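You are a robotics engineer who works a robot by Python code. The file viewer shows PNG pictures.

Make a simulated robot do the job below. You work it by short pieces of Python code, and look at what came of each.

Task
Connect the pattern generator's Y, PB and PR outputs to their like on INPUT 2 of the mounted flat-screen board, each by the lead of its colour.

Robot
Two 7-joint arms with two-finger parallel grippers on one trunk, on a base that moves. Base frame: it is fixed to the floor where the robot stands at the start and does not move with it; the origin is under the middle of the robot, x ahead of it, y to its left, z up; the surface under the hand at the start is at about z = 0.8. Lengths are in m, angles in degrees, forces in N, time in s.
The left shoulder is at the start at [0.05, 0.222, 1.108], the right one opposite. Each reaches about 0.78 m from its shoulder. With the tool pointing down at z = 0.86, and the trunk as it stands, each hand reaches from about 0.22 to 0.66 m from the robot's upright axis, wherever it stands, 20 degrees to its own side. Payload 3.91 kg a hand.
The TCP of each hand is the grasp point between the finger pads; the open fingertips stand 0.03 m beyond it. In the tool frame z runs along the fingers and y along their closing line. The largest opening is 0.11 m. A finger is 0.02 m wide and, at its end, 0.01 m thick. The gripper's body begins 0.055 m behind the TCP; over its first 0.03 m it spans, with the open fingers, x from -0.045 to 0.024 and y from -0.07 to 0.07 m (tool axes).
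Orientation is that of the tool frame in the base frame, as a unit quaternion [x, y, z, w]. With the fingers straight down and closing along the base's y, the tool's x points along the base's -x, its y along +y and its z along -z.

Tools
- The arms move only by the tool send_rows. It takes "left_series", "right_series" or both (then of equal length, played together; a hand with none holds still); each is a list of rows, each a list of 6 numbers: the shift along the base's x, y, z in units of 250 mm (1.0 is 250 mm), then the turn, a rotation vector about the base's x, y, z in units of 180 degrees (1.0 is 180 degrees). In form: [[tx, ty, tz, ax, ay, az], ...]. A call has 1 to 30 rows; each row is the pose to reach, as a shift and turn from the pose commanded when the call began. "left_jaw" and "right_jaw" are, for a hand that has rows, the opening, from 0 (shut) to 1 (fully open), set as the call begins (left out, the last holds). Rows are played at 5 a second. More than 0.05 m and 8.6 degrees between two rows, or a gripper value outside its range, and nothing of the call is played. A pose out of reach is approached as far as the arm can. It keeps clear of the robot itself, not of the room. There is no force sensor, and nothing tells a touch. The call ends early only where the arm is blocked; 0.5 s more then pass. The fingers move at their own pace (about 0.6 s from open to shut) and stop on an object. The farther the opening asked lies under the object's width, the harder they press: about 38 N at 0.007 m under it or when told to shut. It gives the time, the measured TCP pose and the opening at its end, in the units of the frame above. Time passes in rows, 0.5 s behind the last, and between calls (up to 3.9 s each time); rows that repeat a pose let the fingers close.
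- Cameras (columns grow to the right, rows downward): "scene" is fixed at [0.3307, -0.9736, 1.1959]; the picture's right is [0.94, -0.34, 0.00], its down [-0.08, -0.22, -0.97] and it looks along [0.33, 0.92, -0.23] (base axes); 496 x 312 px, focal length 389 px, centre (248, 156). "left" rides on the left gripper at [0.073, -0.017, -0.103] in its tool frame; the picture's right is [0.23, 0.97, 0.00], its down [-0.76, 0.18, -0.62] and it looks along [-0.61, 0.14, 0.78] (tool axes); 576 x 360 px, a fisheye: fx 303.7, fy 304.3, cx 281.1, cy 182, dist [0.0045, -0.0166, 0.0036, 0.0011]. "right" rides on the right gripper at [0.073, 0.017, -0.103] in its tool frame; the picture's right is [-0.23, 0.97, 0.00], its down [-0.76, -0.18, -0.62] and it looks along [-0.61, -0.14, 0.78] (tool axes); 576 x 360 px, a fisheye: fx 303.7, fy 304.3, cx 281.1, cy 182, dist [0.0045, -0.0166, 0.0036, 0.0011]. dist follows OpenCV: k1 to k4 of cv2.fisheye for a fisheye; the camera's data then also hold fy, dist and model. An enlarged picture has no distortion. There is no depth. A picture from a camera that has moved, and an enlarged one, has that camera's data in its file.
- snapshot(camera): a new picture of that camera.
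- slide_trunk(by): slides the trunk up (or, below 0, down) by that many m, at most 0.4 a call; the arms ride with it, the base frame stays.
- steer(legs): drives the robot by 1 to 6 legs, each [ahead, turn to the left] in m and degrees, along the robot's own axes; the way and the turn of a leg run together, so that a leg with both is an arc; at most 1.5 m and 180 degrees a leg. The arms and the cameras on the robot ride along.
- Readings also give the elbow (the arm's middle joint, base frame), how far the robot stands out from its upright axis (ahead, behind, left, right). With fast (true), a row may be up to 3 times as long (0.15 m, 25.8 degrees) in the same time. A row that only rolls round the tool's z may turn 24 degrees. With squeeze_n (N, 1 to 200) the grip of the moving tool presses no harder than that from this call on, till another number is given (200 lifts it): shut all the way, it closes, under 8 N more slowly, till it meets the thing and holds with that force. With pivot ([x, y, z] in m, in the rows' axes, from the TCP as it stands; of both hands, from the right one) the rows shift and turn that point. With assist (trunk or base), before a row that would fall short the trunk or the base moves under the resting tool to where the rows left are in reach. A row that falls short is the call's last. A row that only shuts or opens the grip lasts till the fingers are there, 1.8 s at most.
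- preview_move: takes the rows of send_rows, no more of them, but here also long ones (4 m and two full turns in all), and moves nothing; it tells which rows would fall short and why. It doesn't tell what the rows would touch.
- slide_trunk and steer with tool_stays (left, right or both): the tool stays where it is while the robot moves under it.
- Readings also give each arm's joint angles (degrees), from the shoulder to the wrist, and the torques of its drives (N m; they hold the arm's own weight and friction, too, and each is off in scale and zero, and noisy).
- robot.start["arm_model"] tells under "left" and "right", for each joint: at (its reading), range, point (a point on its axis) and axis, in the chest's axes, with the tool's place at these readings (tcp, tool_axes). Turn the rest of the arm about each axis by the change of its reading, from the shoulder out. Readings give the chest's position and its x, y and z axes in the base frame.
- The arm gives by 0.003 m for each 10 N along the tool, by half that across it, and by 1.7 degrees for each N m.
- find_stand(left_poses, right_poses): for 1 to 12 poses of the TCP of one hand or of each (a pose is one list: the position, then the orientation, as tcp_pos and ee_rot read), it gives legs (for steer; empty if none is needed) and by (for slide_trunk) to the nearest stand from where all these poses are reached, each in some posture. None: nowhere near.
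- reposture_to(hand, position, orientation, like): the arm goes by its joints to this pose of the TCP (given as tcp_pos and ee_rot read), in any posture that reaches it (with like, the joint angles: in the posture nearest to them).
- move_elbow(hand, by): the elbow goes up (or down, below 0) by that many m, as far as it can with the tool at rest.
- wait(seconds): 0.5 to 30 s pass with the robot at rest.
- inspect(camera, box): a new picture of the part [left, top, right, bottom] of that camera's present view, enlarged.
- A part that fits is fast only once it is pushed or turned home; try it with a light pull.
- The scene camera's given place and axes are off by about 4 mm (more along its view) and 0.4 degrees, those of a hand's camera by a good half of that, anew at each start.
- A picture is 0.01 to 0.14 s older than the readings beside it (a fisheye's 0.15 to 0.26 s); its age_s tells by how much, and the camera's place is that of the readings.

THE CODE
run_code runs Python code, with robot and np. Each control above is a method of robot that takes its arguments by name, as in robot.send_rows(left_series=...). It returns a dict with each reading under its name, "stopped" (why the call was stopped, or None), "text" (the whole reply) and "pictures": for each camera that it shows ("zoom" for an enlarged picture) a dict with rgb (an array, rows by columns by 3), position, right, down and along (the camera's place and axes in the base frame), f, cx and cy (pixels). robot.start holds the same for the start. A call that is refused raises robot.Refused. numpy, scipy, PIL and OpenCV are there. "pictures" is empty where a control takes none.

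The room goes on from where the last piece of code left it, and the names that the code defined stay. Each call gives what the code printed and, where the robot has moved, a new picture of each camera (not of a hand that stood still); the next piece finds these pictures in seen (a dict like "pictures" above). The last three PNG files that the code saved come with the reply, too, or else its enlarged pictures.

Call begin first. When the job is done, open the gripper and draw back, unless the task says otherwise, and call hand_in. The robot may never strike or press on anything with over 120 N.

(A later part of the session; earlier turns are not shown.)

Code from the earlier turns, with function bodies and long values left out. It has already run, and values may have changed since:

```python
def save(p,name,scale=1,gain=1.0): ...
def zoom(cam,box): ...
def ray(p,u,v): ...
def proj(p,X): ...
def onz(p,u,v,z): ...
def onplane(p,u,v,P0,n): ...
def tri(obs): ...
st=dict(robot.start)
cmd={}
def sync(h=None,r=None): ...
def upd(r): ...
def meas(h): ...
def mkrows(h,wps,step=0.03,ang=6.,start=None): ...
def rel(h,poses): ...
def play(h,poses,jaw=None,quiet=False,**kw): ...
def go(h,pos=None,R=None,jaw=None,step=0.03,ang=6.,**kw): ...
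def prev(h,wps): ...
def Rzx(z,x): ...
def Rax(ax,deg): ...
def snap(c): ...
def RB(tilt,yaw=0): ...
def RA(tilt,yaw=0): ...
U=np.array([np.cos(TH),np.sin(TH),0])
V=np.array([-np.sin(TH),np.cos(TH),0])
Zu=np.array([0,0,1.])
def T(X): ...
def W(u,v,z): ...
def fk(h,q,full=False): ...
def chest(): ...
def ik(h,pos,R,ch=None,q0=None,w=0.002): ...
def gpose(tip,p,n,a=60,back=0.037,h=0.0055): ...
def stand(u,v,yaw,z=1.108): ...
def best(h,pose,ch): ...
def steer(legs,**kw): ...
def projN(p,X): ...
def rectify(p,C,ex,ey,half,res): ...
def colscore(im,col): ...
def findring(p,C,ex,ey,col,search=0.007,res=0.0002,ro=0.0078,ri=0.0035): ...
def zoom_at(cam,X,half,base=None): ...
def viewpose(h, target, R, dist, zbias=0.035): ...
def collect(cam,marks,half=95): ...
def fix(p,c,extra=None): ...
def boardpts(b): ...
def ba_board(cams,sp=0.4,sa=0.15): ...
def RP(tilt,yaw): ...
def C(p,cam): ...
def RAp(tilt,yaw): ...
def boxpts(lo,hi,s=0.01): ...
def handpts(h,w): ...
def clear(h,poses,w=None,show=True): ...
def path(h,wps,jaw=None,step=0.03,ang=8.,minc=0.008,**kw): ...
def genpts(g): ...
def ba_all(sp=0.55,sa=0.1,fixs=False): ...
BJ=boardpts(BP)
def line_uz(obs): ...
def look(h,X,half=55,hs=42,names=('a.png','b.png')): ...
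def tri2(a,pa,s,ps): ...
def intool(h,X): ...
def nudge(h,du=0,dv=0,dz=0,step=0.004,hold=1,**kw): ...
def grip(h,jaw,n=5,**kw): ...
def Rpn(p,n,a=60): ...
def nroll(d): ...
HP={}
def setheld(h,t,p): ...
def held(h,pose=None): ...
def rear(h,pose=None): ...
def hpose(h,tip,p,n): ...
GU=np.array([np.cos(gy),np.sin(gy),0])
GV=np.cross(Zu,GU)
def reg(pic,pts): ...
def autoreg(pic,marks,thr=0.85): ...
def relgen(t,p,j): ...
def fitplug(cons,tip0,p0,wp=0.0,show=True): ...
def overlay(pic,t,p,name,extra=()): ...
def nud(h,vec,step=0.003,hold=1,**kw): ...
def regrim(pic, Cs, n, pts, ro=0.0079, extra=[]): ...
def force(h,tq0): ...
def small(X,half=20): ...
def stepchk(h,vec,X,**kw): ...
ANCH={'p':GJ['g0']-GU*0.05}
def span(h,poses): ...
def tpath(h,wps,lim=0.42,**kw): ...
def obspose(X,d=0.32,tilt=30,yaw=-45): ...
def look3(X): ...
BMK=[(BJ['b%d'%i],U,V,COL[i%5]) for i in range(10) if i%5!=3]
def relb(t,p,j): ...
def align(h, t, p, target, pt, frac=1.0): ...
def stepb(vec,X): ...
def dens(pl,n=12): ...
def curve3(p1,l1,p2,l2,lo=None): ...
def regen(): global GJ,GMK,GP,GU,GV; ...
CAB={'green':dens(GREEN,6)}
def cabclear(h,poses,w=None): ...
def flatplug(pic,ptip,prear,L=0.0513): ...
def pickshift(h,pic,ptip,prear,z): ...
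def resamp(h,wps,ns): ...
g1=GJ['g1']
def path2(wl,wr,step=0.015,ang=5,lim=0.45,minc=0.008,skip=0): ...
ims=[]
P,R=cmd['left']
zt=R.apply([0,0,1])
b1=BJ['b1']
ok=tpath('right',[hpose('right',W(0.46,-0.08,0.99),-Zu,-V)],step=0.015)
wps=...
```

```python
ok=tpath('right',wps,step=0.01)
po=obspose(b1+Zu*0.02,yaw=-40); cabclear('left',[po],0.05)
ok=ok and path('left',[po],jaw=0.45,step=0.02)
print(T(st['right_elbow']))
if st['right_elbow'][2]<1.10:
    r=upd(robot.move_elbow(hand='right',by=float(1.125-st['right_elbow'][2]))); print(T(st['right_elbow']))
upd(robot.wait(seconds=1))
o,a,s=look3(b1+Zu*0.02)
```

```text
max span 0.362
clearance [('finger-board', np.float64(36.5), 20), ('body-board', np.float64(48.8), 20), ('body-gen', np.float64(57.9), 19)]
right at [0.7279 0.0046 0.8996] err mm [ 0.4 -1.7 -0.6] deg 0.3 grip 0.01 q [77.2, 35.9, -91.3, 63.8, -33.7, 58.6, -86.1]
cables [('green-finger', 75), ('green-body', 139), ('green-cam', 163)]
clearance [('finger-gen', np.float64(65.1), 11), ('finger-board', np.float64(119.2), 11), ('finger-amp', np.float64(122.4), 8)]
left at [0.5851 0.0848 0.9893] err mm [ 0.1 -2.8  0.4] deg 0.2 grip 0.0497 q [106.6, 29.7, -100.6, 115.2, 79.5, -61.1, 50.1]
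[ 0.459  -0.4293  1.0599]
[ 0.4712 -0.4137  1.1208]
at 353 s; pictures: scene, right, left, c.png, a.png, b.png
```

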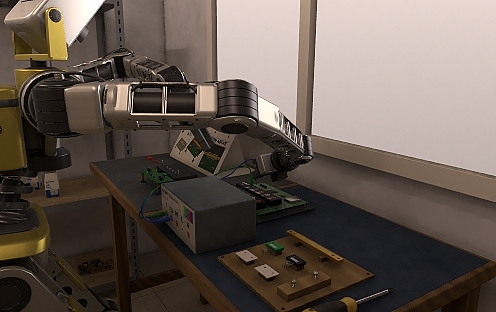

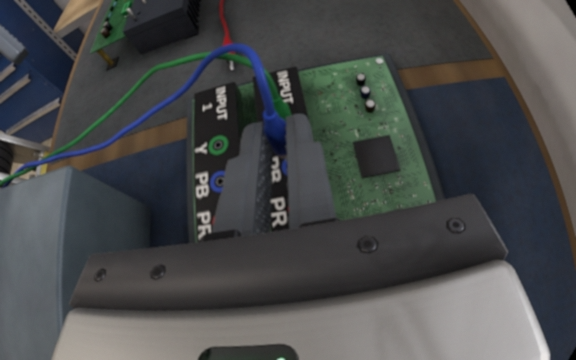

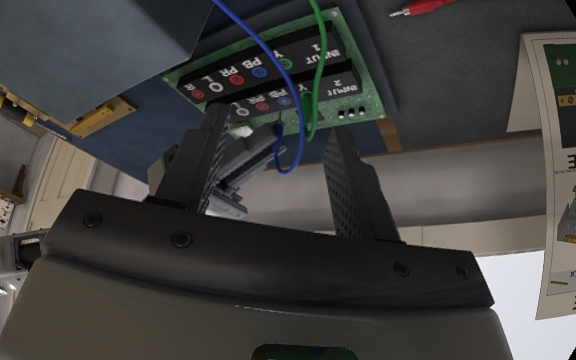

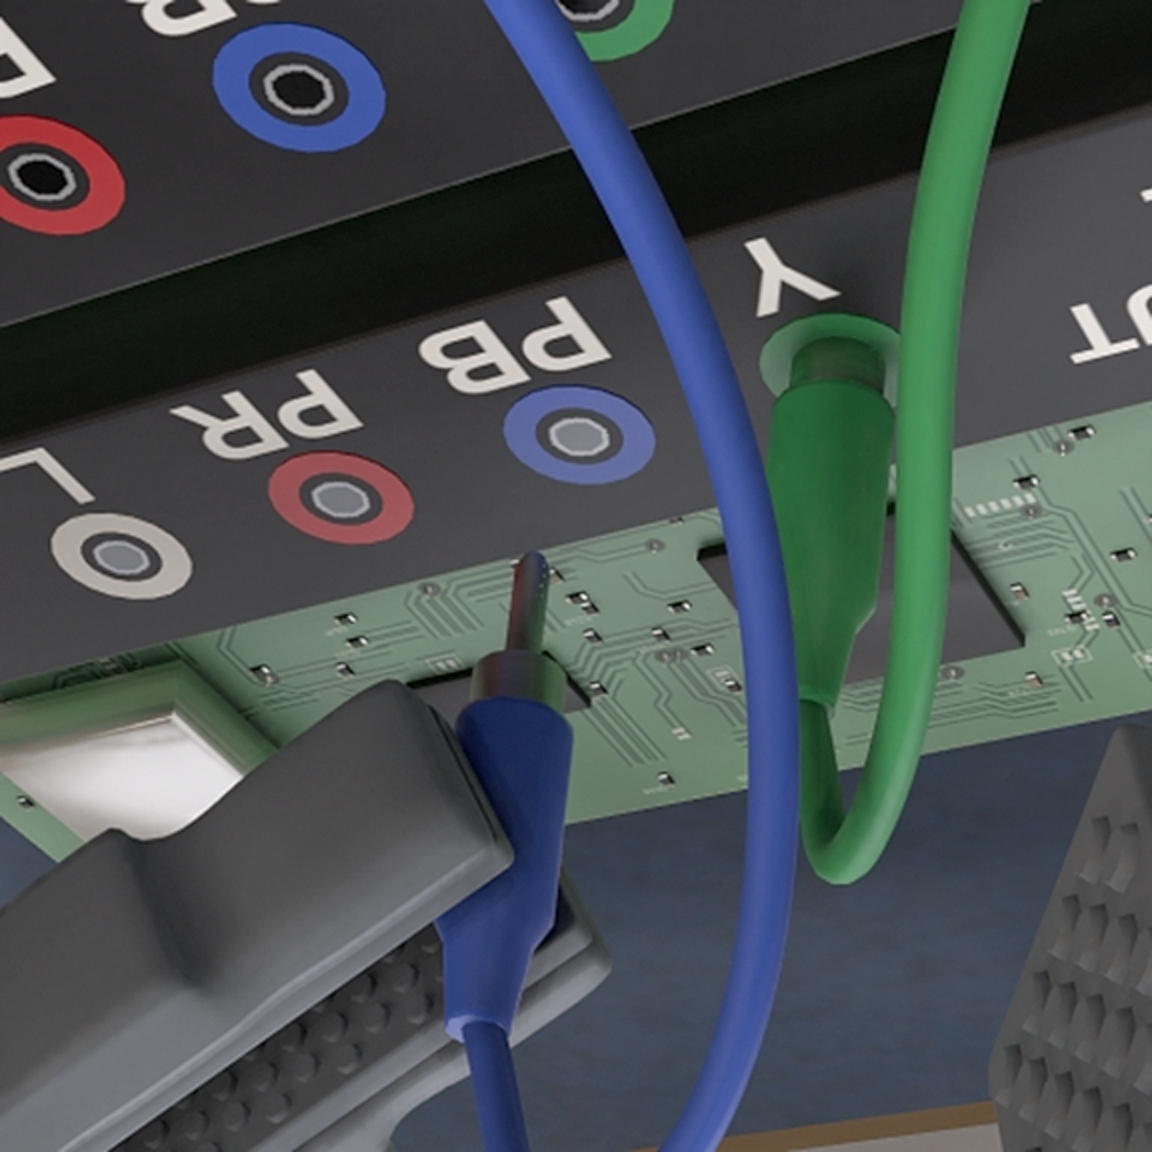

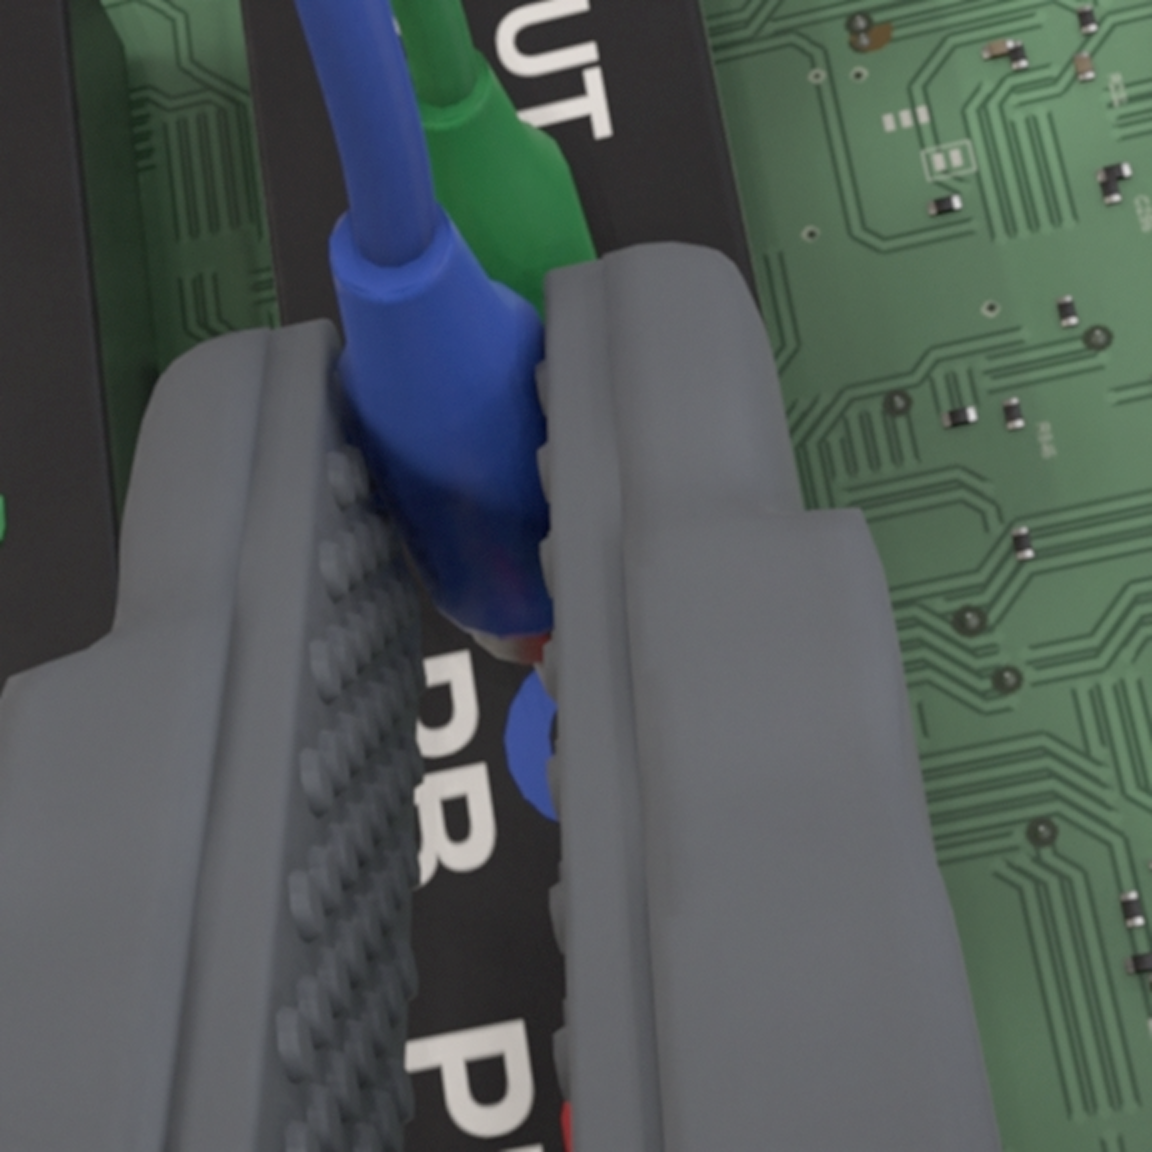

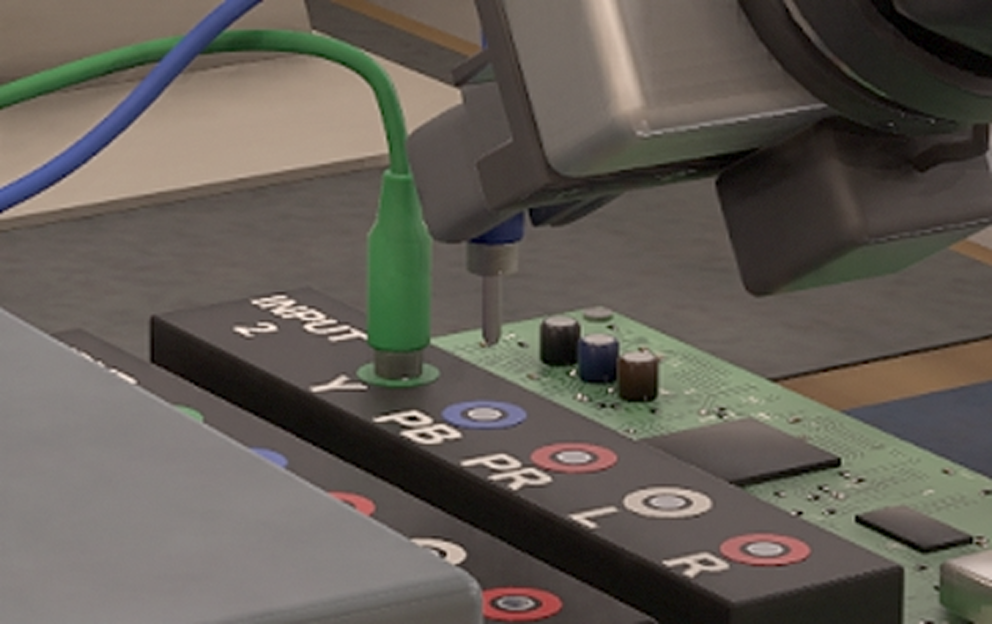

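```python
orr=reg(o,autoreg(o,BMK[1:])); sr=reg(s,autoreg(s,BMK[1:]))
ar=regrim(a,None,Zu,[(b1,505,740),(b1,557,821),(b1,520,788),(b1,535,672),(BJ['b2'],562,1118)],ro=0.0074)
t0,p0=held('right'); relb(t0,p0,'b1')
t,p=fitplug([(orr,'pt',0,532,556),(orr,'sil',0,479,1030),(orr,'sil',0,514,735),(sr,'pt',0,491,344),(sr,'sil',0,494,258),(ar,'sil',0,390,252)],t0,p0); relb(t,p,'b1')
align('right',t,p,b1+Zu*0.003,-Zu,frac=0.8)
o,a,s=look3(b1+Zu*0.02)
```

```text
reg shift [-0.08  0.57 -0.16] resid [ 0.2 -0.1  0.1  0.  -0.2  0. ]
reg shift [-0.14  0.06 -0.02] resid [ 0.1 -0.1 -0.   0.  -0.1  0.1]
regrim [0.03 0.03 0.47 7.31] [ 0.4  0.  -0.6 -0.4  0.4]
tip rel jack: u -0.55  v -1.25  z 14.66 | tip leans u -0.15 v -0.30 deg
resid px [ 0.8  0.6 -0.2  1.3  0.9  0.7  2.  -0.3]
tip rel jack: u -0.55  v -3.08  z 13.85 | tip leans u -0.29 v -1.35 deg
right tip in tool [-0.0267  0.0003  0.0431] dir [-0.8742 -0.0013  0.4856] a=60.9 yaw=-0.1
right at [0.7249 0.0074 0.8873] err mm [-2.5 -1.1 -1.6] deg 0.3 grip 0.01 q [90.0, 31.3, -121.3, 62.4, -2.0, 54.1, -104.2]
at 354 s; pictures: scene, right, c.png, a.png, b.png
```

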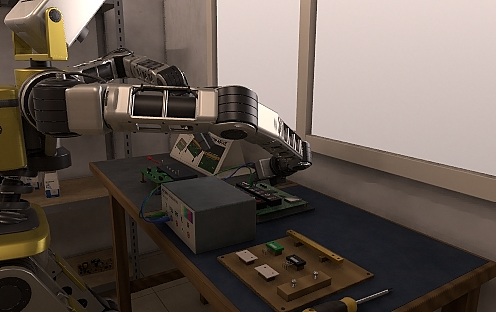

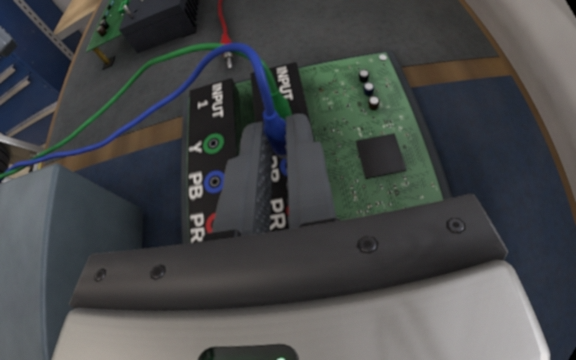

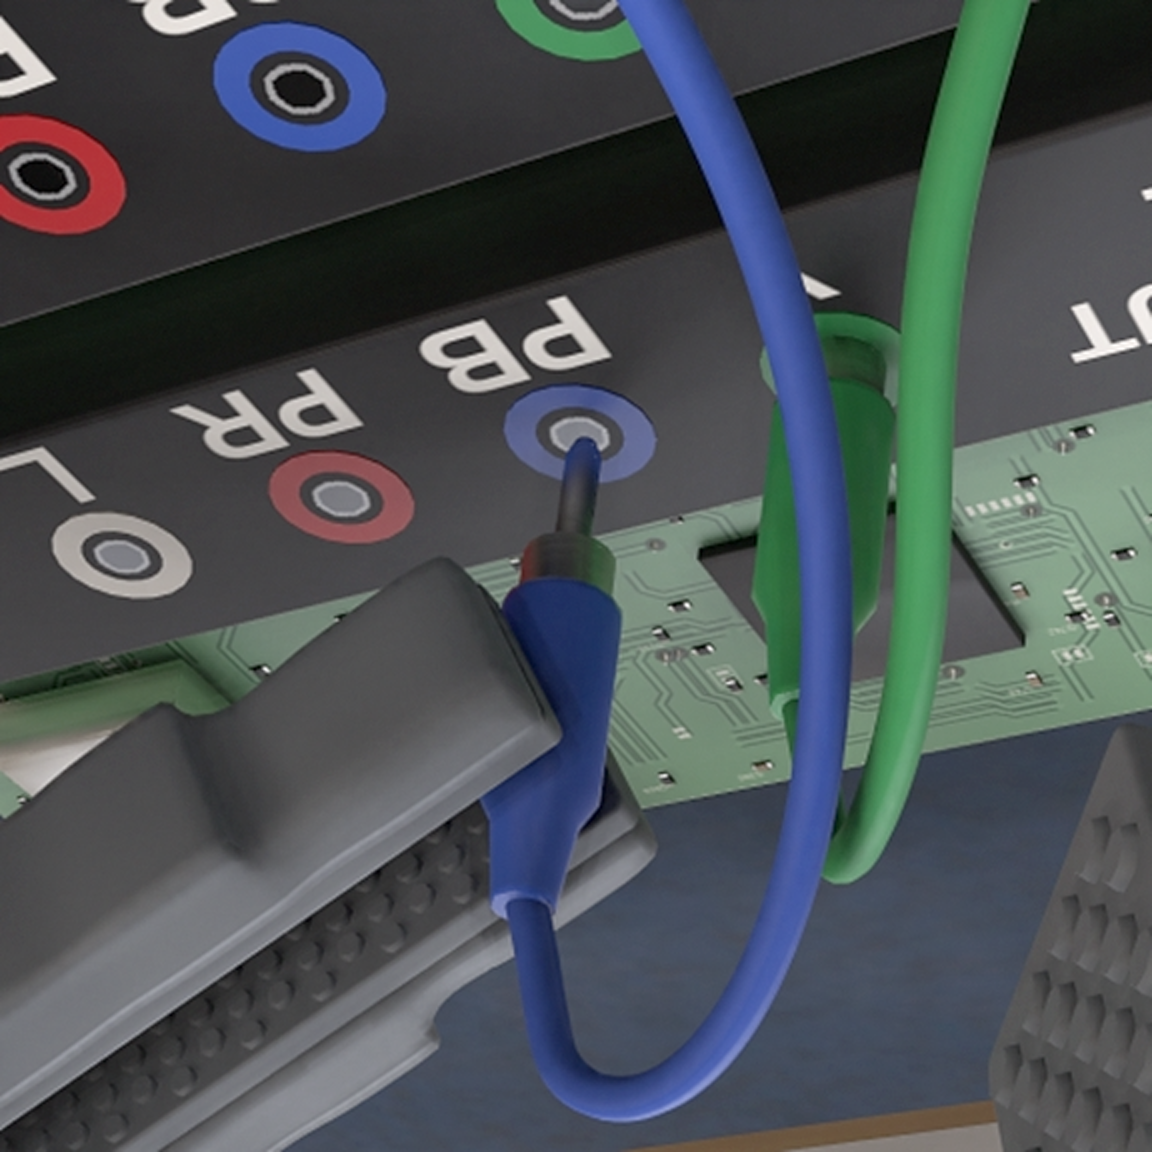

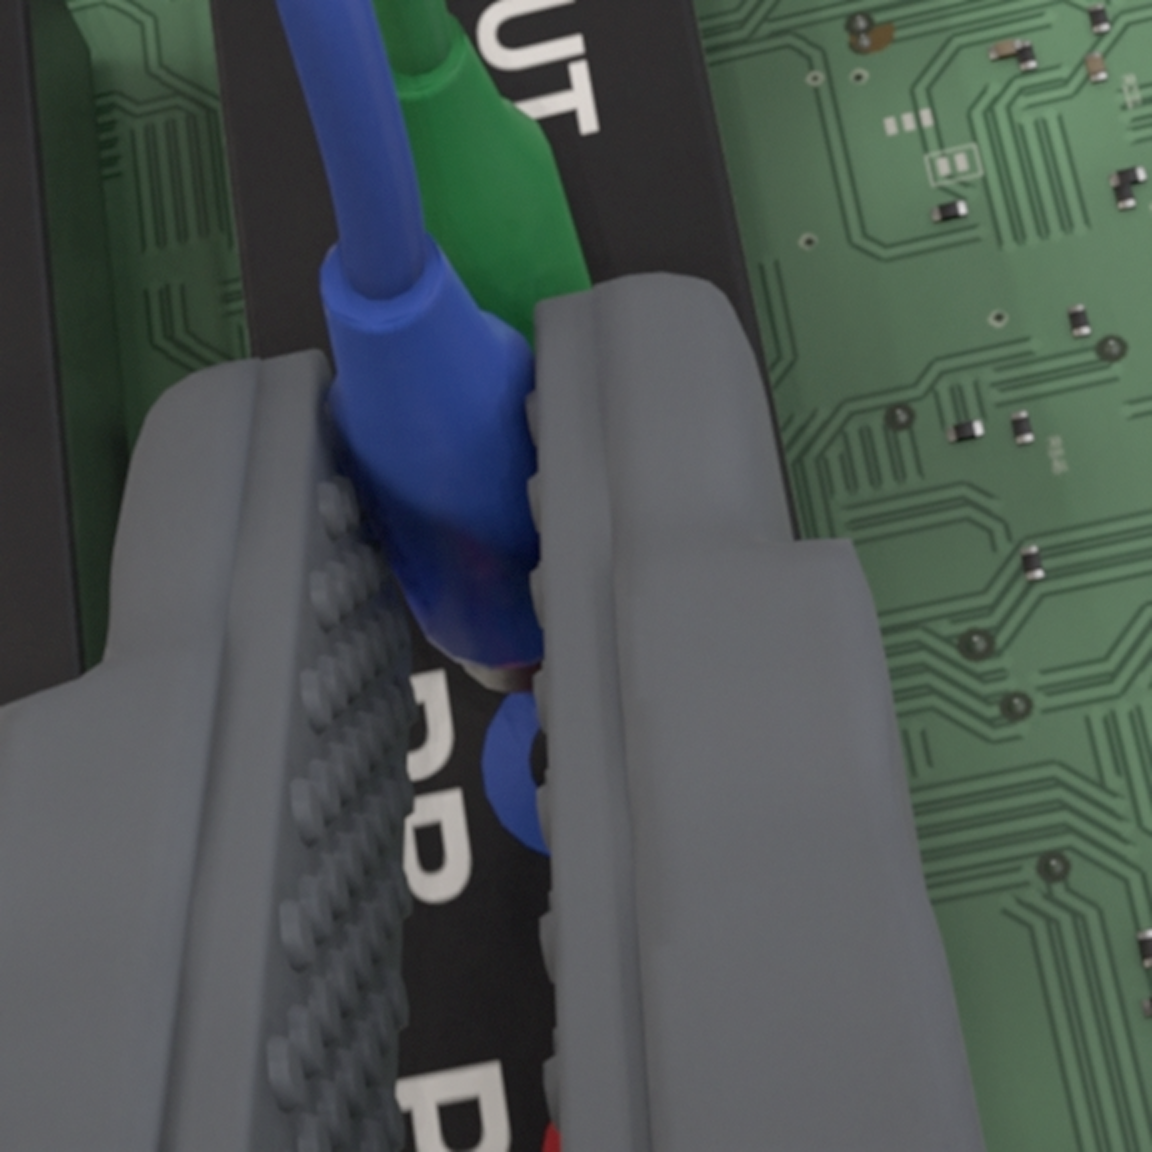

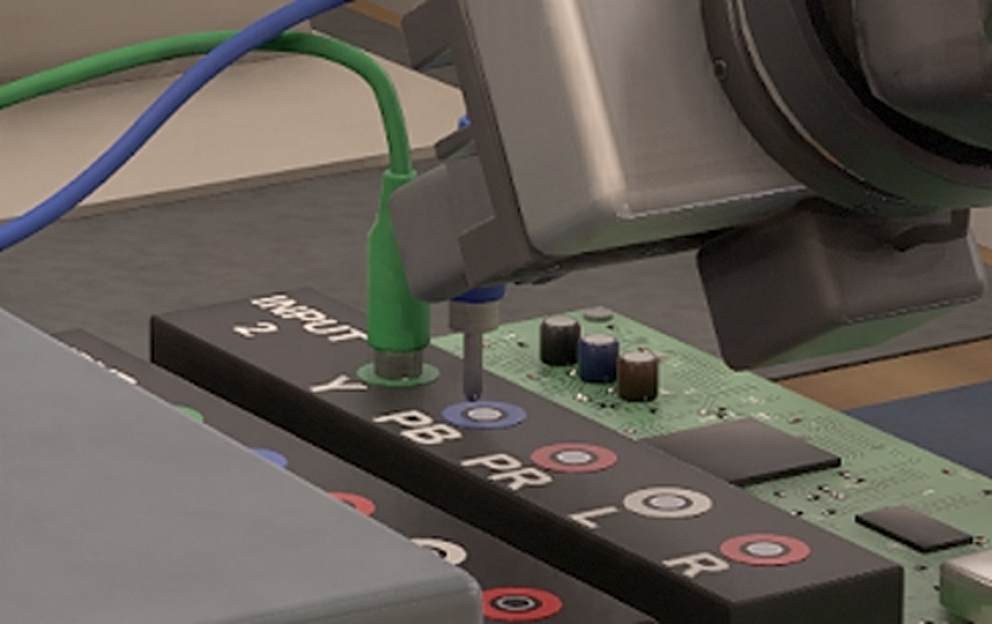

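```python
orr=reg(o,autoreg(o,BMK[2:])); sr=reg(s,autoreg(s,BMK[2:]))
ar=regrim(a,None,Zu,[(b1,482,765),(b1,548,853),(b1,500,820),(b1,512,695),(BJ['b2'],543,1145)],ro=0.0074)
t0,p0=held('right')
t,p=fitplug([(orr,'pt',0,585,443),(orr,'sil',0,524,906),(orr,'sil',0,563,615),(sr,'pt',0,472,401),(sr,'sil',0,474,318),(ar,'sil',0,381,282)],t0,p0); relb(t,p,'b1')
align('right',t,p,b1+Zu*0.0025,-Zu,frac=0.5)
o=zoom_at('left',b1+Zu*0.015,32); s=zoom_at('scene',b1+Zu*0.01,18); save(o,'a.png',2,1.3); save(s,'b.png',2,1.4); o=C(o,'left'); s=C(s,'scene')
```

```text
reg shift [-0.03  0.53 -0.17] resid [ 0.2  0.1 -0.1 -0.1]
reg shift [-0.16  0.05 -0.02] resid [-0.1 -0.   0.   0. ]
regrim [ 1.15 -0.02  0.68  7.24] [ 0.1 -0.4  0.2 -0.5  0.3]
resid px [ 0.2 -0.4 -0.2  0.5  0.6 -0.7  0.1 -0. ]
tip rel jack: u -1.46  v 1.65  z 2.40 | tip leans u -0.40 v 0.05 deg
right tip in tool [-0.0254  0.0011  0.0438] dir [-0.8714 -0.0075  0.4904] a=60.6 yaw=-0.4
right at [0.7281 0.0079 0.8887] err mm [-0.9  0.7 -0.3] deg 0.2 grip 0.01 q [89.5, 31.4, -120.9, 61.5, -1.8, 54.8, -104.8]
at 355 s; pictures: scene, a.png, b.png
```

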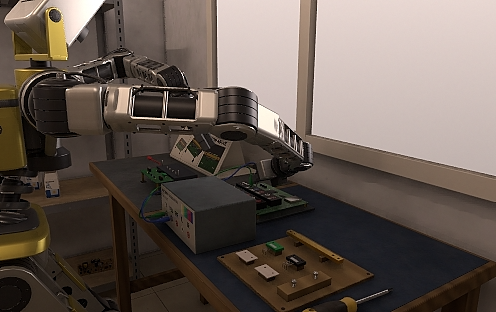

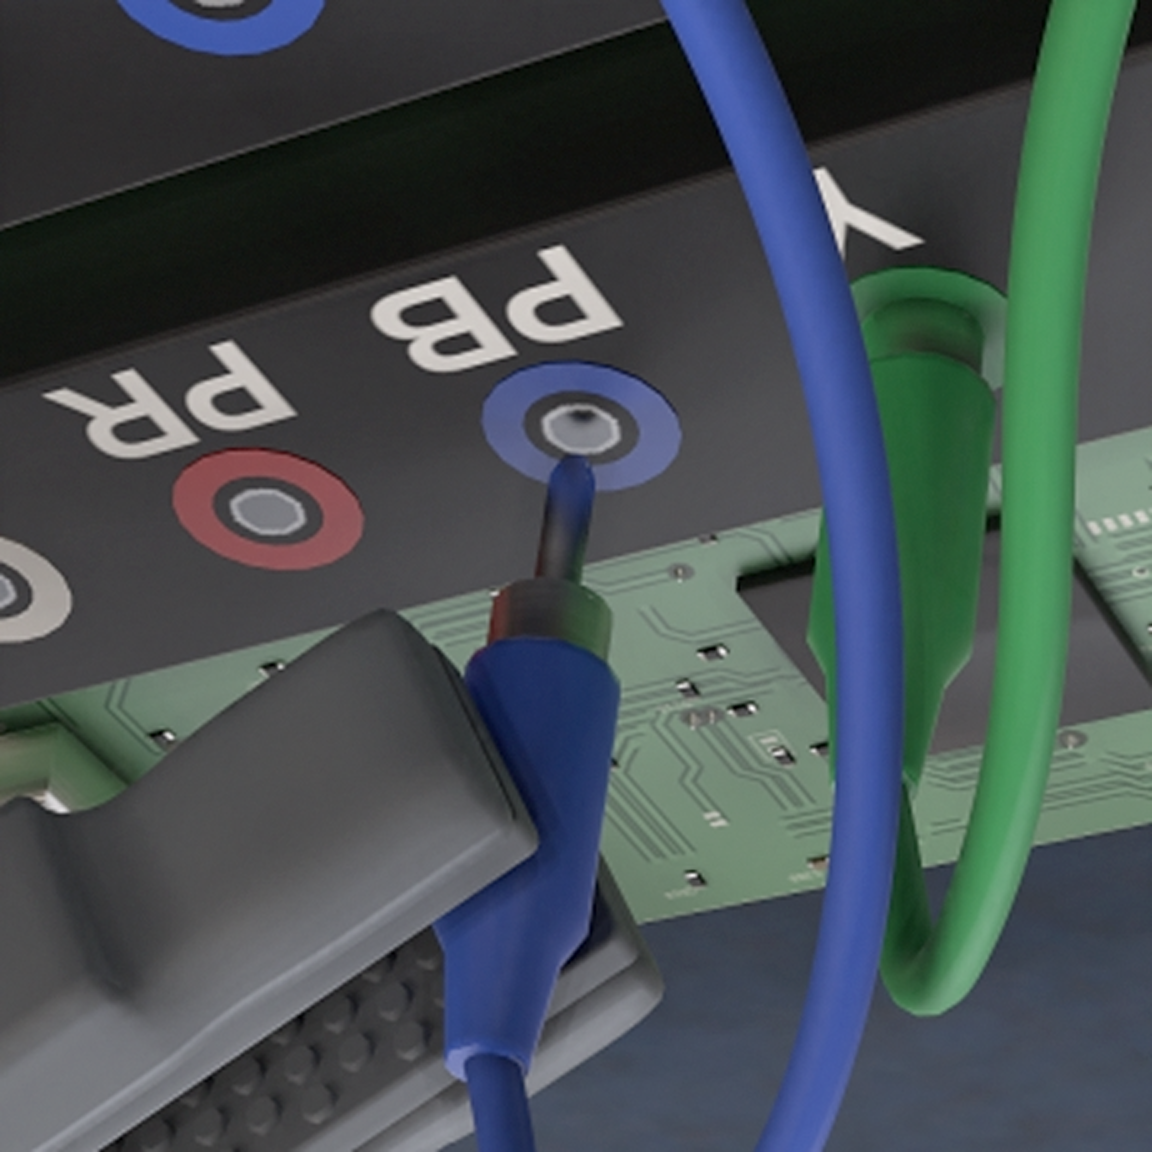

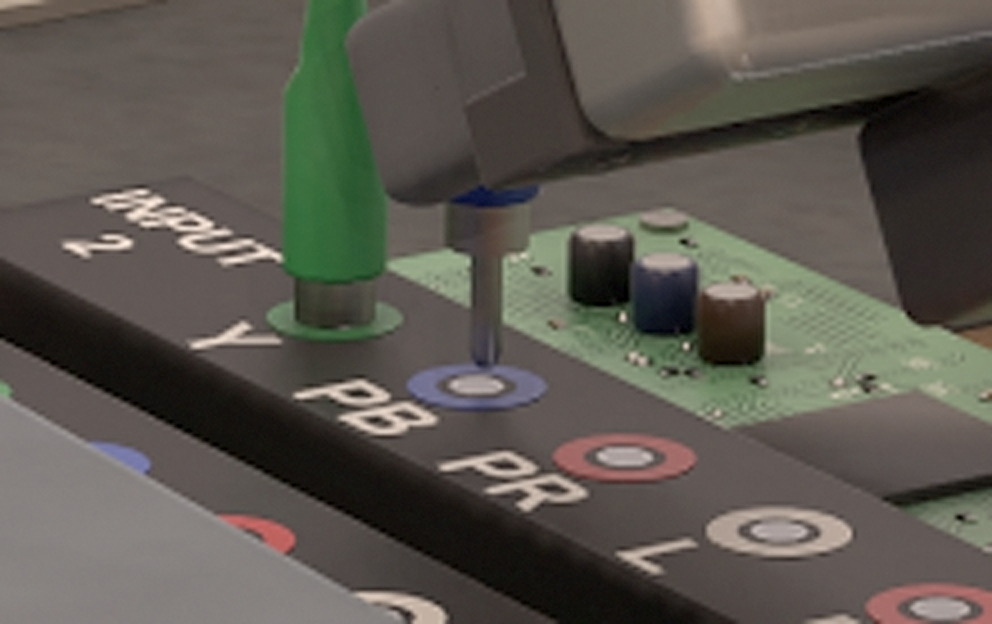

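```python
orr=reg(o,[(b1,581,426)]); sr=reg(s,[(b1,476,386)])
X,e=tri2(orr,(574,463),sr,(486,368)); d=(b1-X)*1000; print(T(-d),e); d[2]=0
nud('right',d*0.8,hold=2)
tq0=np.array(st['right_joint torques']); ims=[]
for dz in (4,4,4,4):
    F=stepb(-Zu*dz,b1)
    if F[2]<-13: break
save(np.hstack(ims),'a.png',0.85,1.3)
```

```text
reg shift [ 0.15  0.57 -0.08] resid [ 0. -0.]
reg shift [-0.08  0.01 -0.06] resid [-0.  0.]
[ 0.8738 -0.7994  2.2703] 0.4
right at [0.7277 0.0068 0.8887] err mm [-0.5 -0.9 -0.3] deg 0.2 grip 0.01 q [89.6, 31.5, -120.9, 61.9, -1.9, 54.5, -104.8]
lag [-0.3 -0.  -1.8] F [ 0.2  1.1 -0.7] tcp [ 713.6 -143.9  883.2] None
lag [-2.2 -0.1 -0. ] F [ 0.2  0.8 -4. ] tcp [ 711.7 -144.   881. ] None
lag [-0.9 -1.1  1.4] F [-0.1  0.9 -4.5] tcp [ 713.  -145.   878.4] None
lag [-0.2 -1.9  5.4] F [ 1.2  0.8 -8.6] tcp [ 713.7 -145.8  878.4] None
at 360 s; pictures: scene, right, a.png
```

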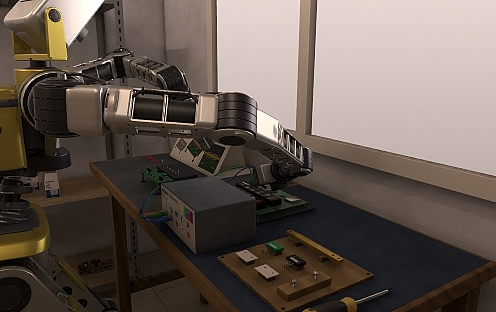

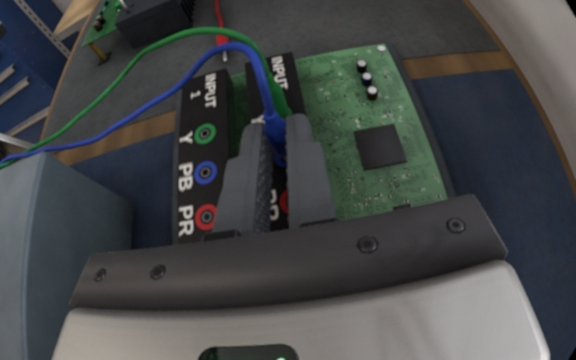

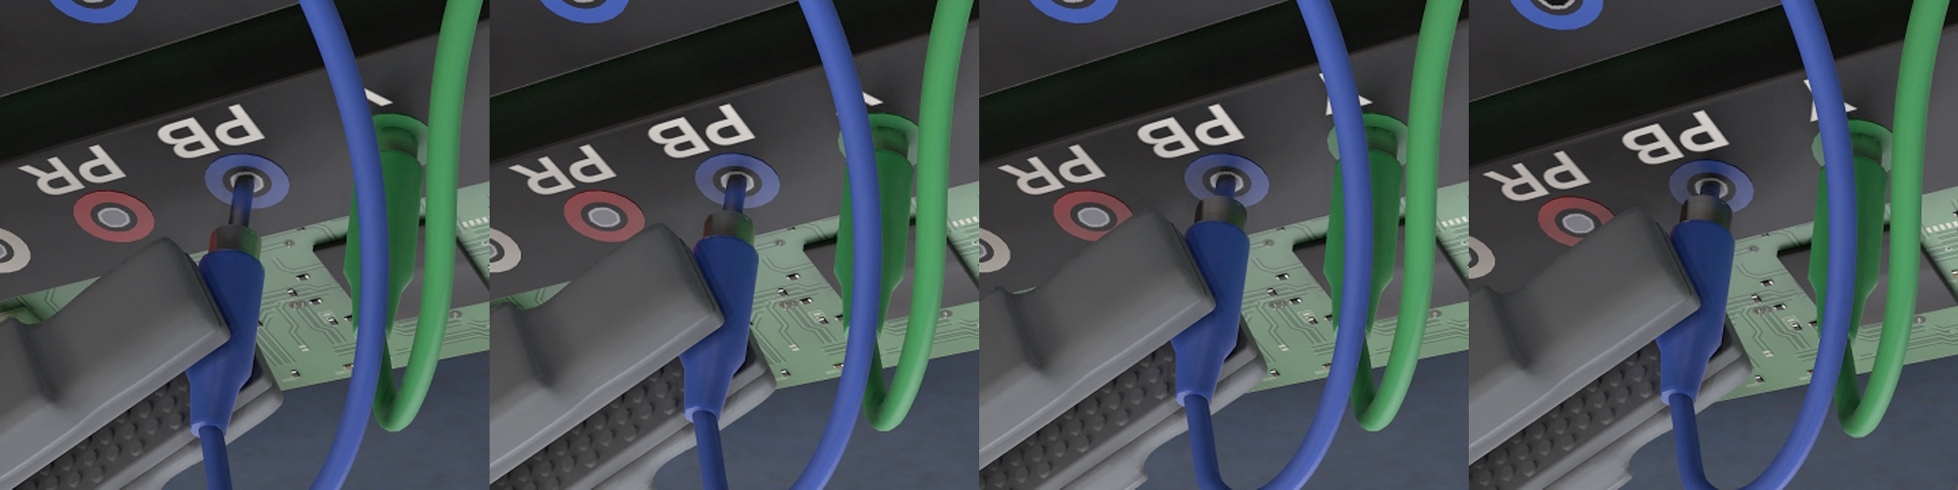

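```python
ims=[]
for dz in (3,3,2.5,2.5,2,2):
    F=stepb(-Zu*dz,b1)
    if F[2]<-18: break
save(np.hstack(ims[-4:]),'a.png',0.85,1.3)
```

```text
lag [-2.3 -1.5  4.7] F [  1.9   1.8 -11.7] tcp [ 711.6 -145.3  874.7] None
lag [-0.7 -0.9  4.8] F [  2.4   2.4 -10.4] tcp [ 713.2 -144.7  871.8] None
lag [-0.7 -1.   7.2] F [  1.9   1.9 -12.4] tcp [ 713.2 -144.8  871.7] None
lag [-0.8 -1.2  9.5] F [  2.6   2.4 -17.1] tcp [ 713.1 -145.   871.5] None
lag [-0.6 -1.3 11.4] F [  3.4   3.2 -21.8] tcp [ 713.3 -145.2  871.4] None
at 365 s; pictures: scene, right, a.png
```

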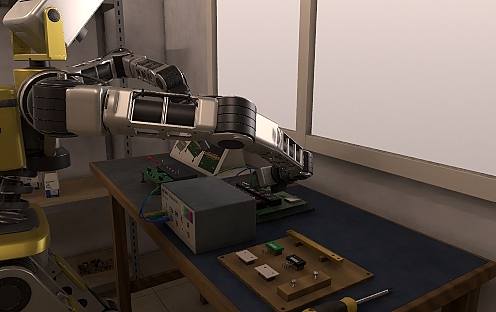

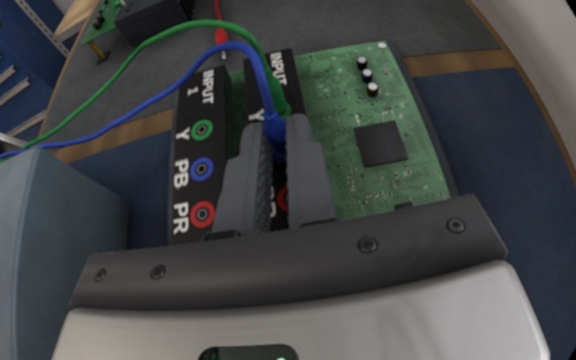

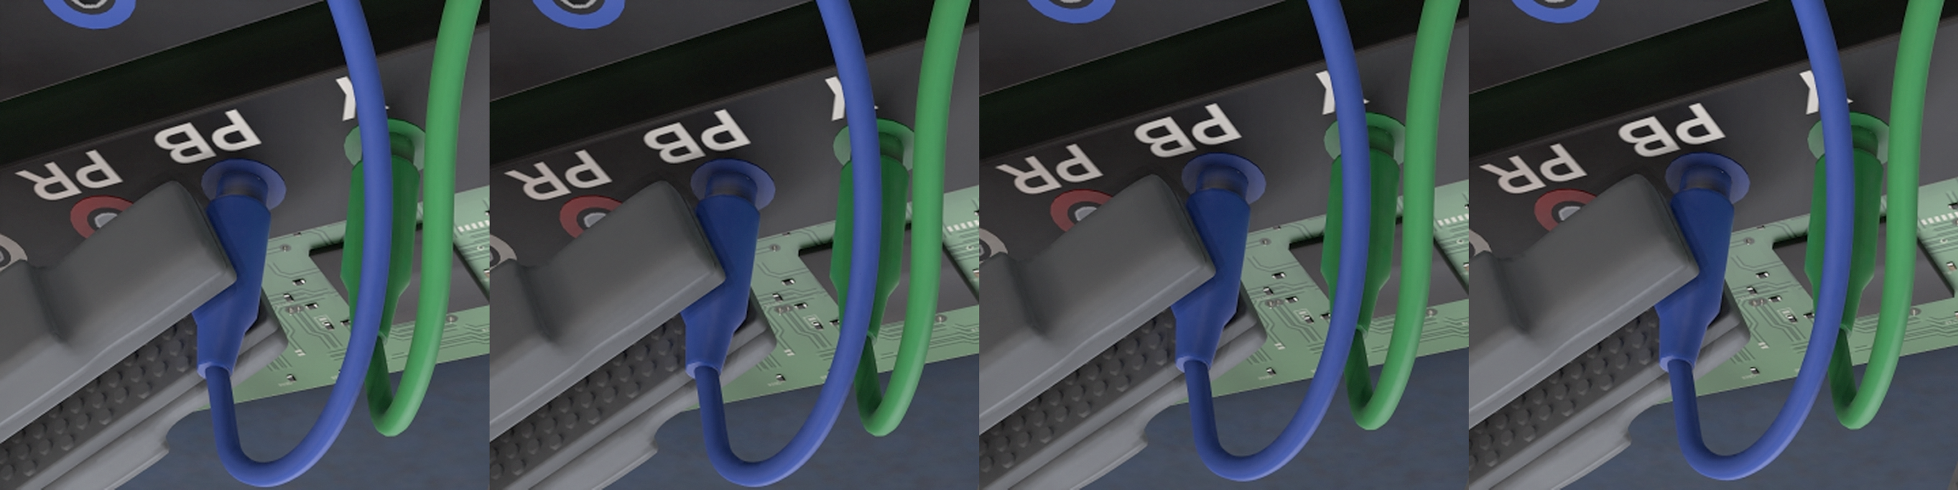

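```python
ims=[]
stepb(Zu*12,b1); stepb(Zu*3,b1); stepb(-Zu*4.5,b1)
grip('right',0.22,4)
P,R=cmd['right']; zt=R.apply([0,0,1])
play('right',mkrows('right',[(P-zt*0.025+Zu*0.002,R),(P-zt*0.07+Zu*0.03,R)],0.008))
HP['right']=None; ANCH['p']=None
ims.append(zoom_at('left',b1+Zu*0.015,32)['rgb'])
save(np.hstack(ims),'c.png',0.85,1.3)
path('right',[(W(0.62,-0.30,1.10),RP(20,90))],step=0.025)
path('left',[(W(0.49,-0.06,1.07),RAp(0,-80))],step=0.025,jaw=1.0)
robot.wait(seconds=0.6)
Lt=snap('left'); save(Lt,'a.png',2,1.3); St=zoom('scene',[120,150,290,257]); save(St,'b.png',2,1.4); Lt=C(Lt,'left'); St=C(St,'scene')
```

```text
lag [-1.   0.3  0.4] F [ 0.1 -0.1 -2.7] tcp [ 712.9 -143.6  872.4] None
lag [-0.8  0.5 -2.5] F [ 1.6 -1.3  4.4] tcp [ 713.1 -143.4  872.5] None
lag [-0.8  0.3  1.9] F [ 2.  -1.7  0.7] tcp [ 713.1 -143.6  872.4] None
right at [0.7281 0.0073 0.8699] err mm [-0.1 -0.4 -0.6] deg 0.2 grip 0.0241 q [88.1, 30.0, -122.4, 59.4, 0.3, 55.0, -107.4]
right at [ 0.74   -0.0531  0.932 ] err mm [-0.7 -0.9 -2.5] deg 0.2 grip 0.0241 q [96.1, 38.6, -122.8, 62.7, -3.3, 62.6, -102.8]
clearance [('body-gen', np.float64(64.9), 0), ('finger-board', np.float64(87.8), 0), ('finger-gen', np.float64(96.0), 1)]
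right at [ 0.6701 -0.1662  1.0978] err mm [ 1.3 -1.7 -2.2] deg 0.5 grip 0.0241 q [134.6, 51.3, -124.2, 88.0, -46.8, 83.5, -60.3]
clearance [('finger-gen', np.float64(66.9), 0), ('finger-amp', np.float64(130.3), 0), ('finger-board', np.float64(131.0), 0)]
left at [0.4919 0.0428 1.0706] err mm [ 0.1 -0.4  0.6] deg 0.2 grip 0.1098 q [116.5, 14.3, -89.6, 103.6, 116.7, -90.7, 8.8]
at 378 s; pictures: scene, right, left, c.png, a.png, b.png
```

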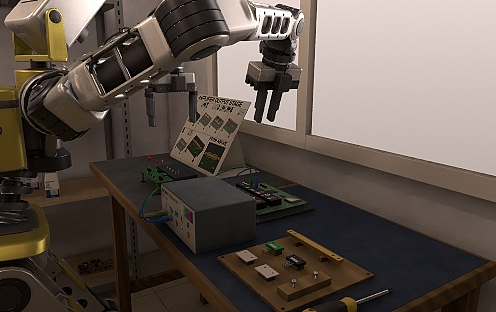

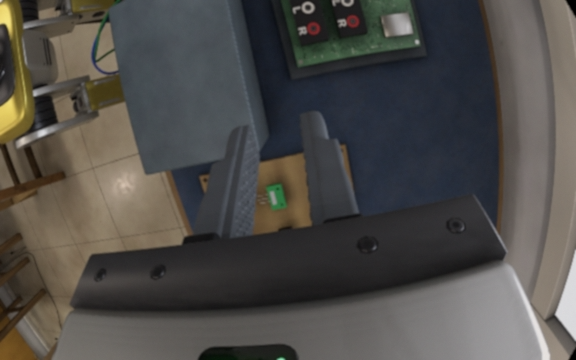

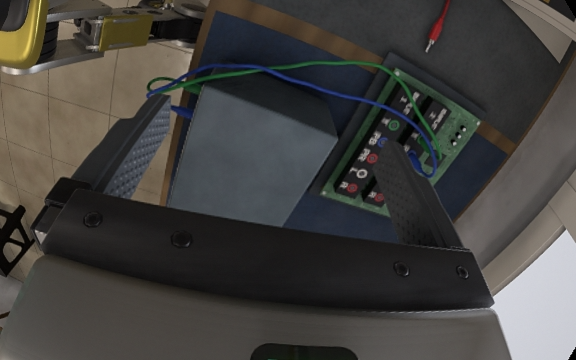

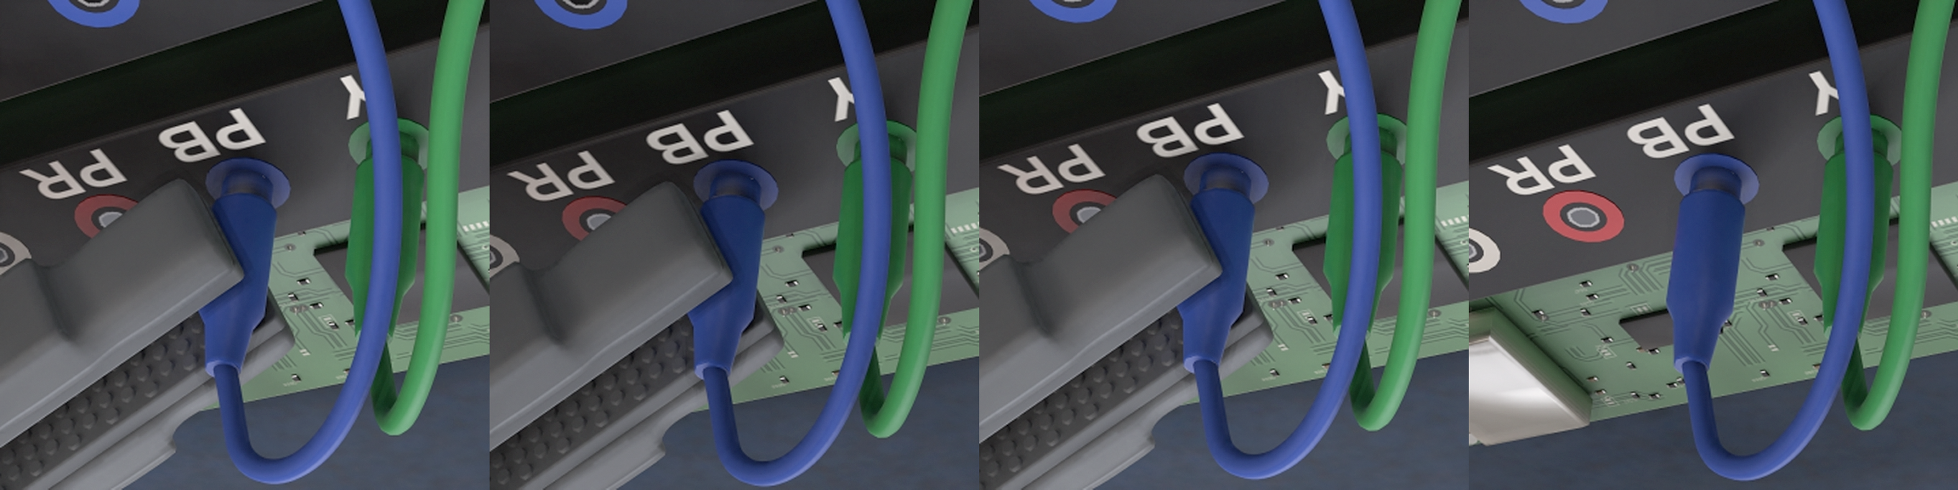

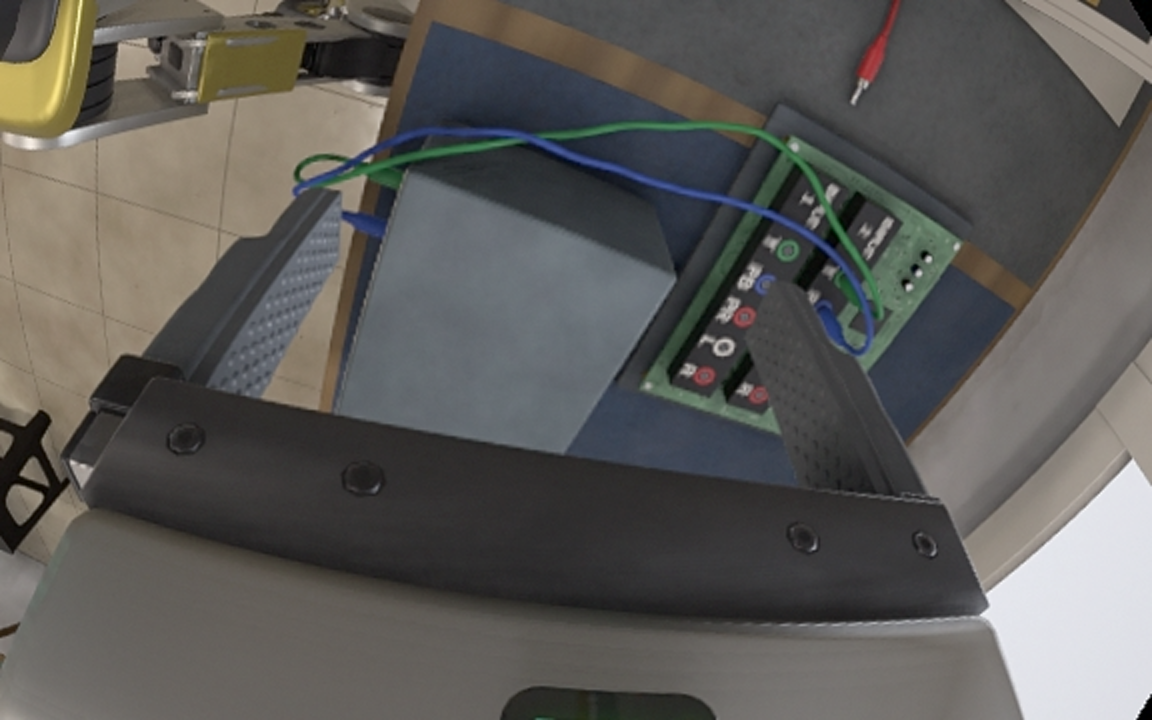

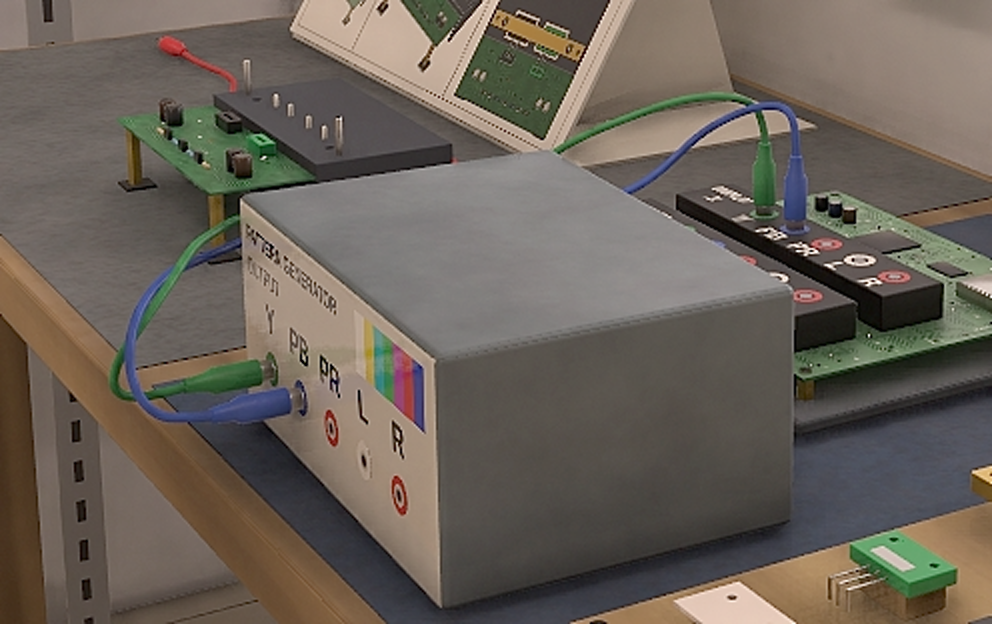

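```python
BLUE=np.array([[0.39,-0.185,0.835],[0.362,-0.175,0.845],[0.375,-0.14,0.875],[0.42,-0.105,0.875],[0.47,-0.085,0.87],[0.55,-0.08,0.86],[0.62,-0.075,0.865],[0.68,-0.085,0.90],[0.712,-0.115,0.905],[0.713,-0.119,0.845]])
CAB['blue']=dens(BLUE,6)
path('left',[(W(0.46,0.10,1.08),RAp(0,10))],step=0.025)
r=steer([[0.03,0],[0,24]])
path('left',[(W(0.56,0.40,1.05),RAp(10,70))],step=0.025)
robot.wait(seconds=0.6)
Lb=snap('left'); save(Lb,'a.png',2,1.3); Lb=C(Lb,'left')
```

```text
clearance [('finger-gen', np.float64(140.9), 0), ('finger-amp', np.float64(180.0), 5), ('finger-board', np.float64(217.2), 0)]
left at [0.4285 0.1935 1.0793] err mm [-0.7  0.  -0.7] deg 0.3 grip 0.1098 q [132.8, 46.3, -103.4, 125.3, 124.3, -88.9, 84.5]
stopped None robot uv [ 0.1881 -0.0546] yaw rel 24.6 chest [ 0.1862 -0.0523  1.1188]
clearance [('finger-card3', np.float64(124.4), 9), ('body-card3', np.float64(132.7), 9), ('finger-card2', np.float64(138.8), 9)]
left at [0.4635 0.5098 1.0494] err mm [-1.1  2.1 -0.6] deg 0.5 grip 0.1098 q [120.1, 38.8, -115.0, 81.4, 103.6, -87.7, 82.6]
at 386 s; pictures: scene, right, left, a.png
```

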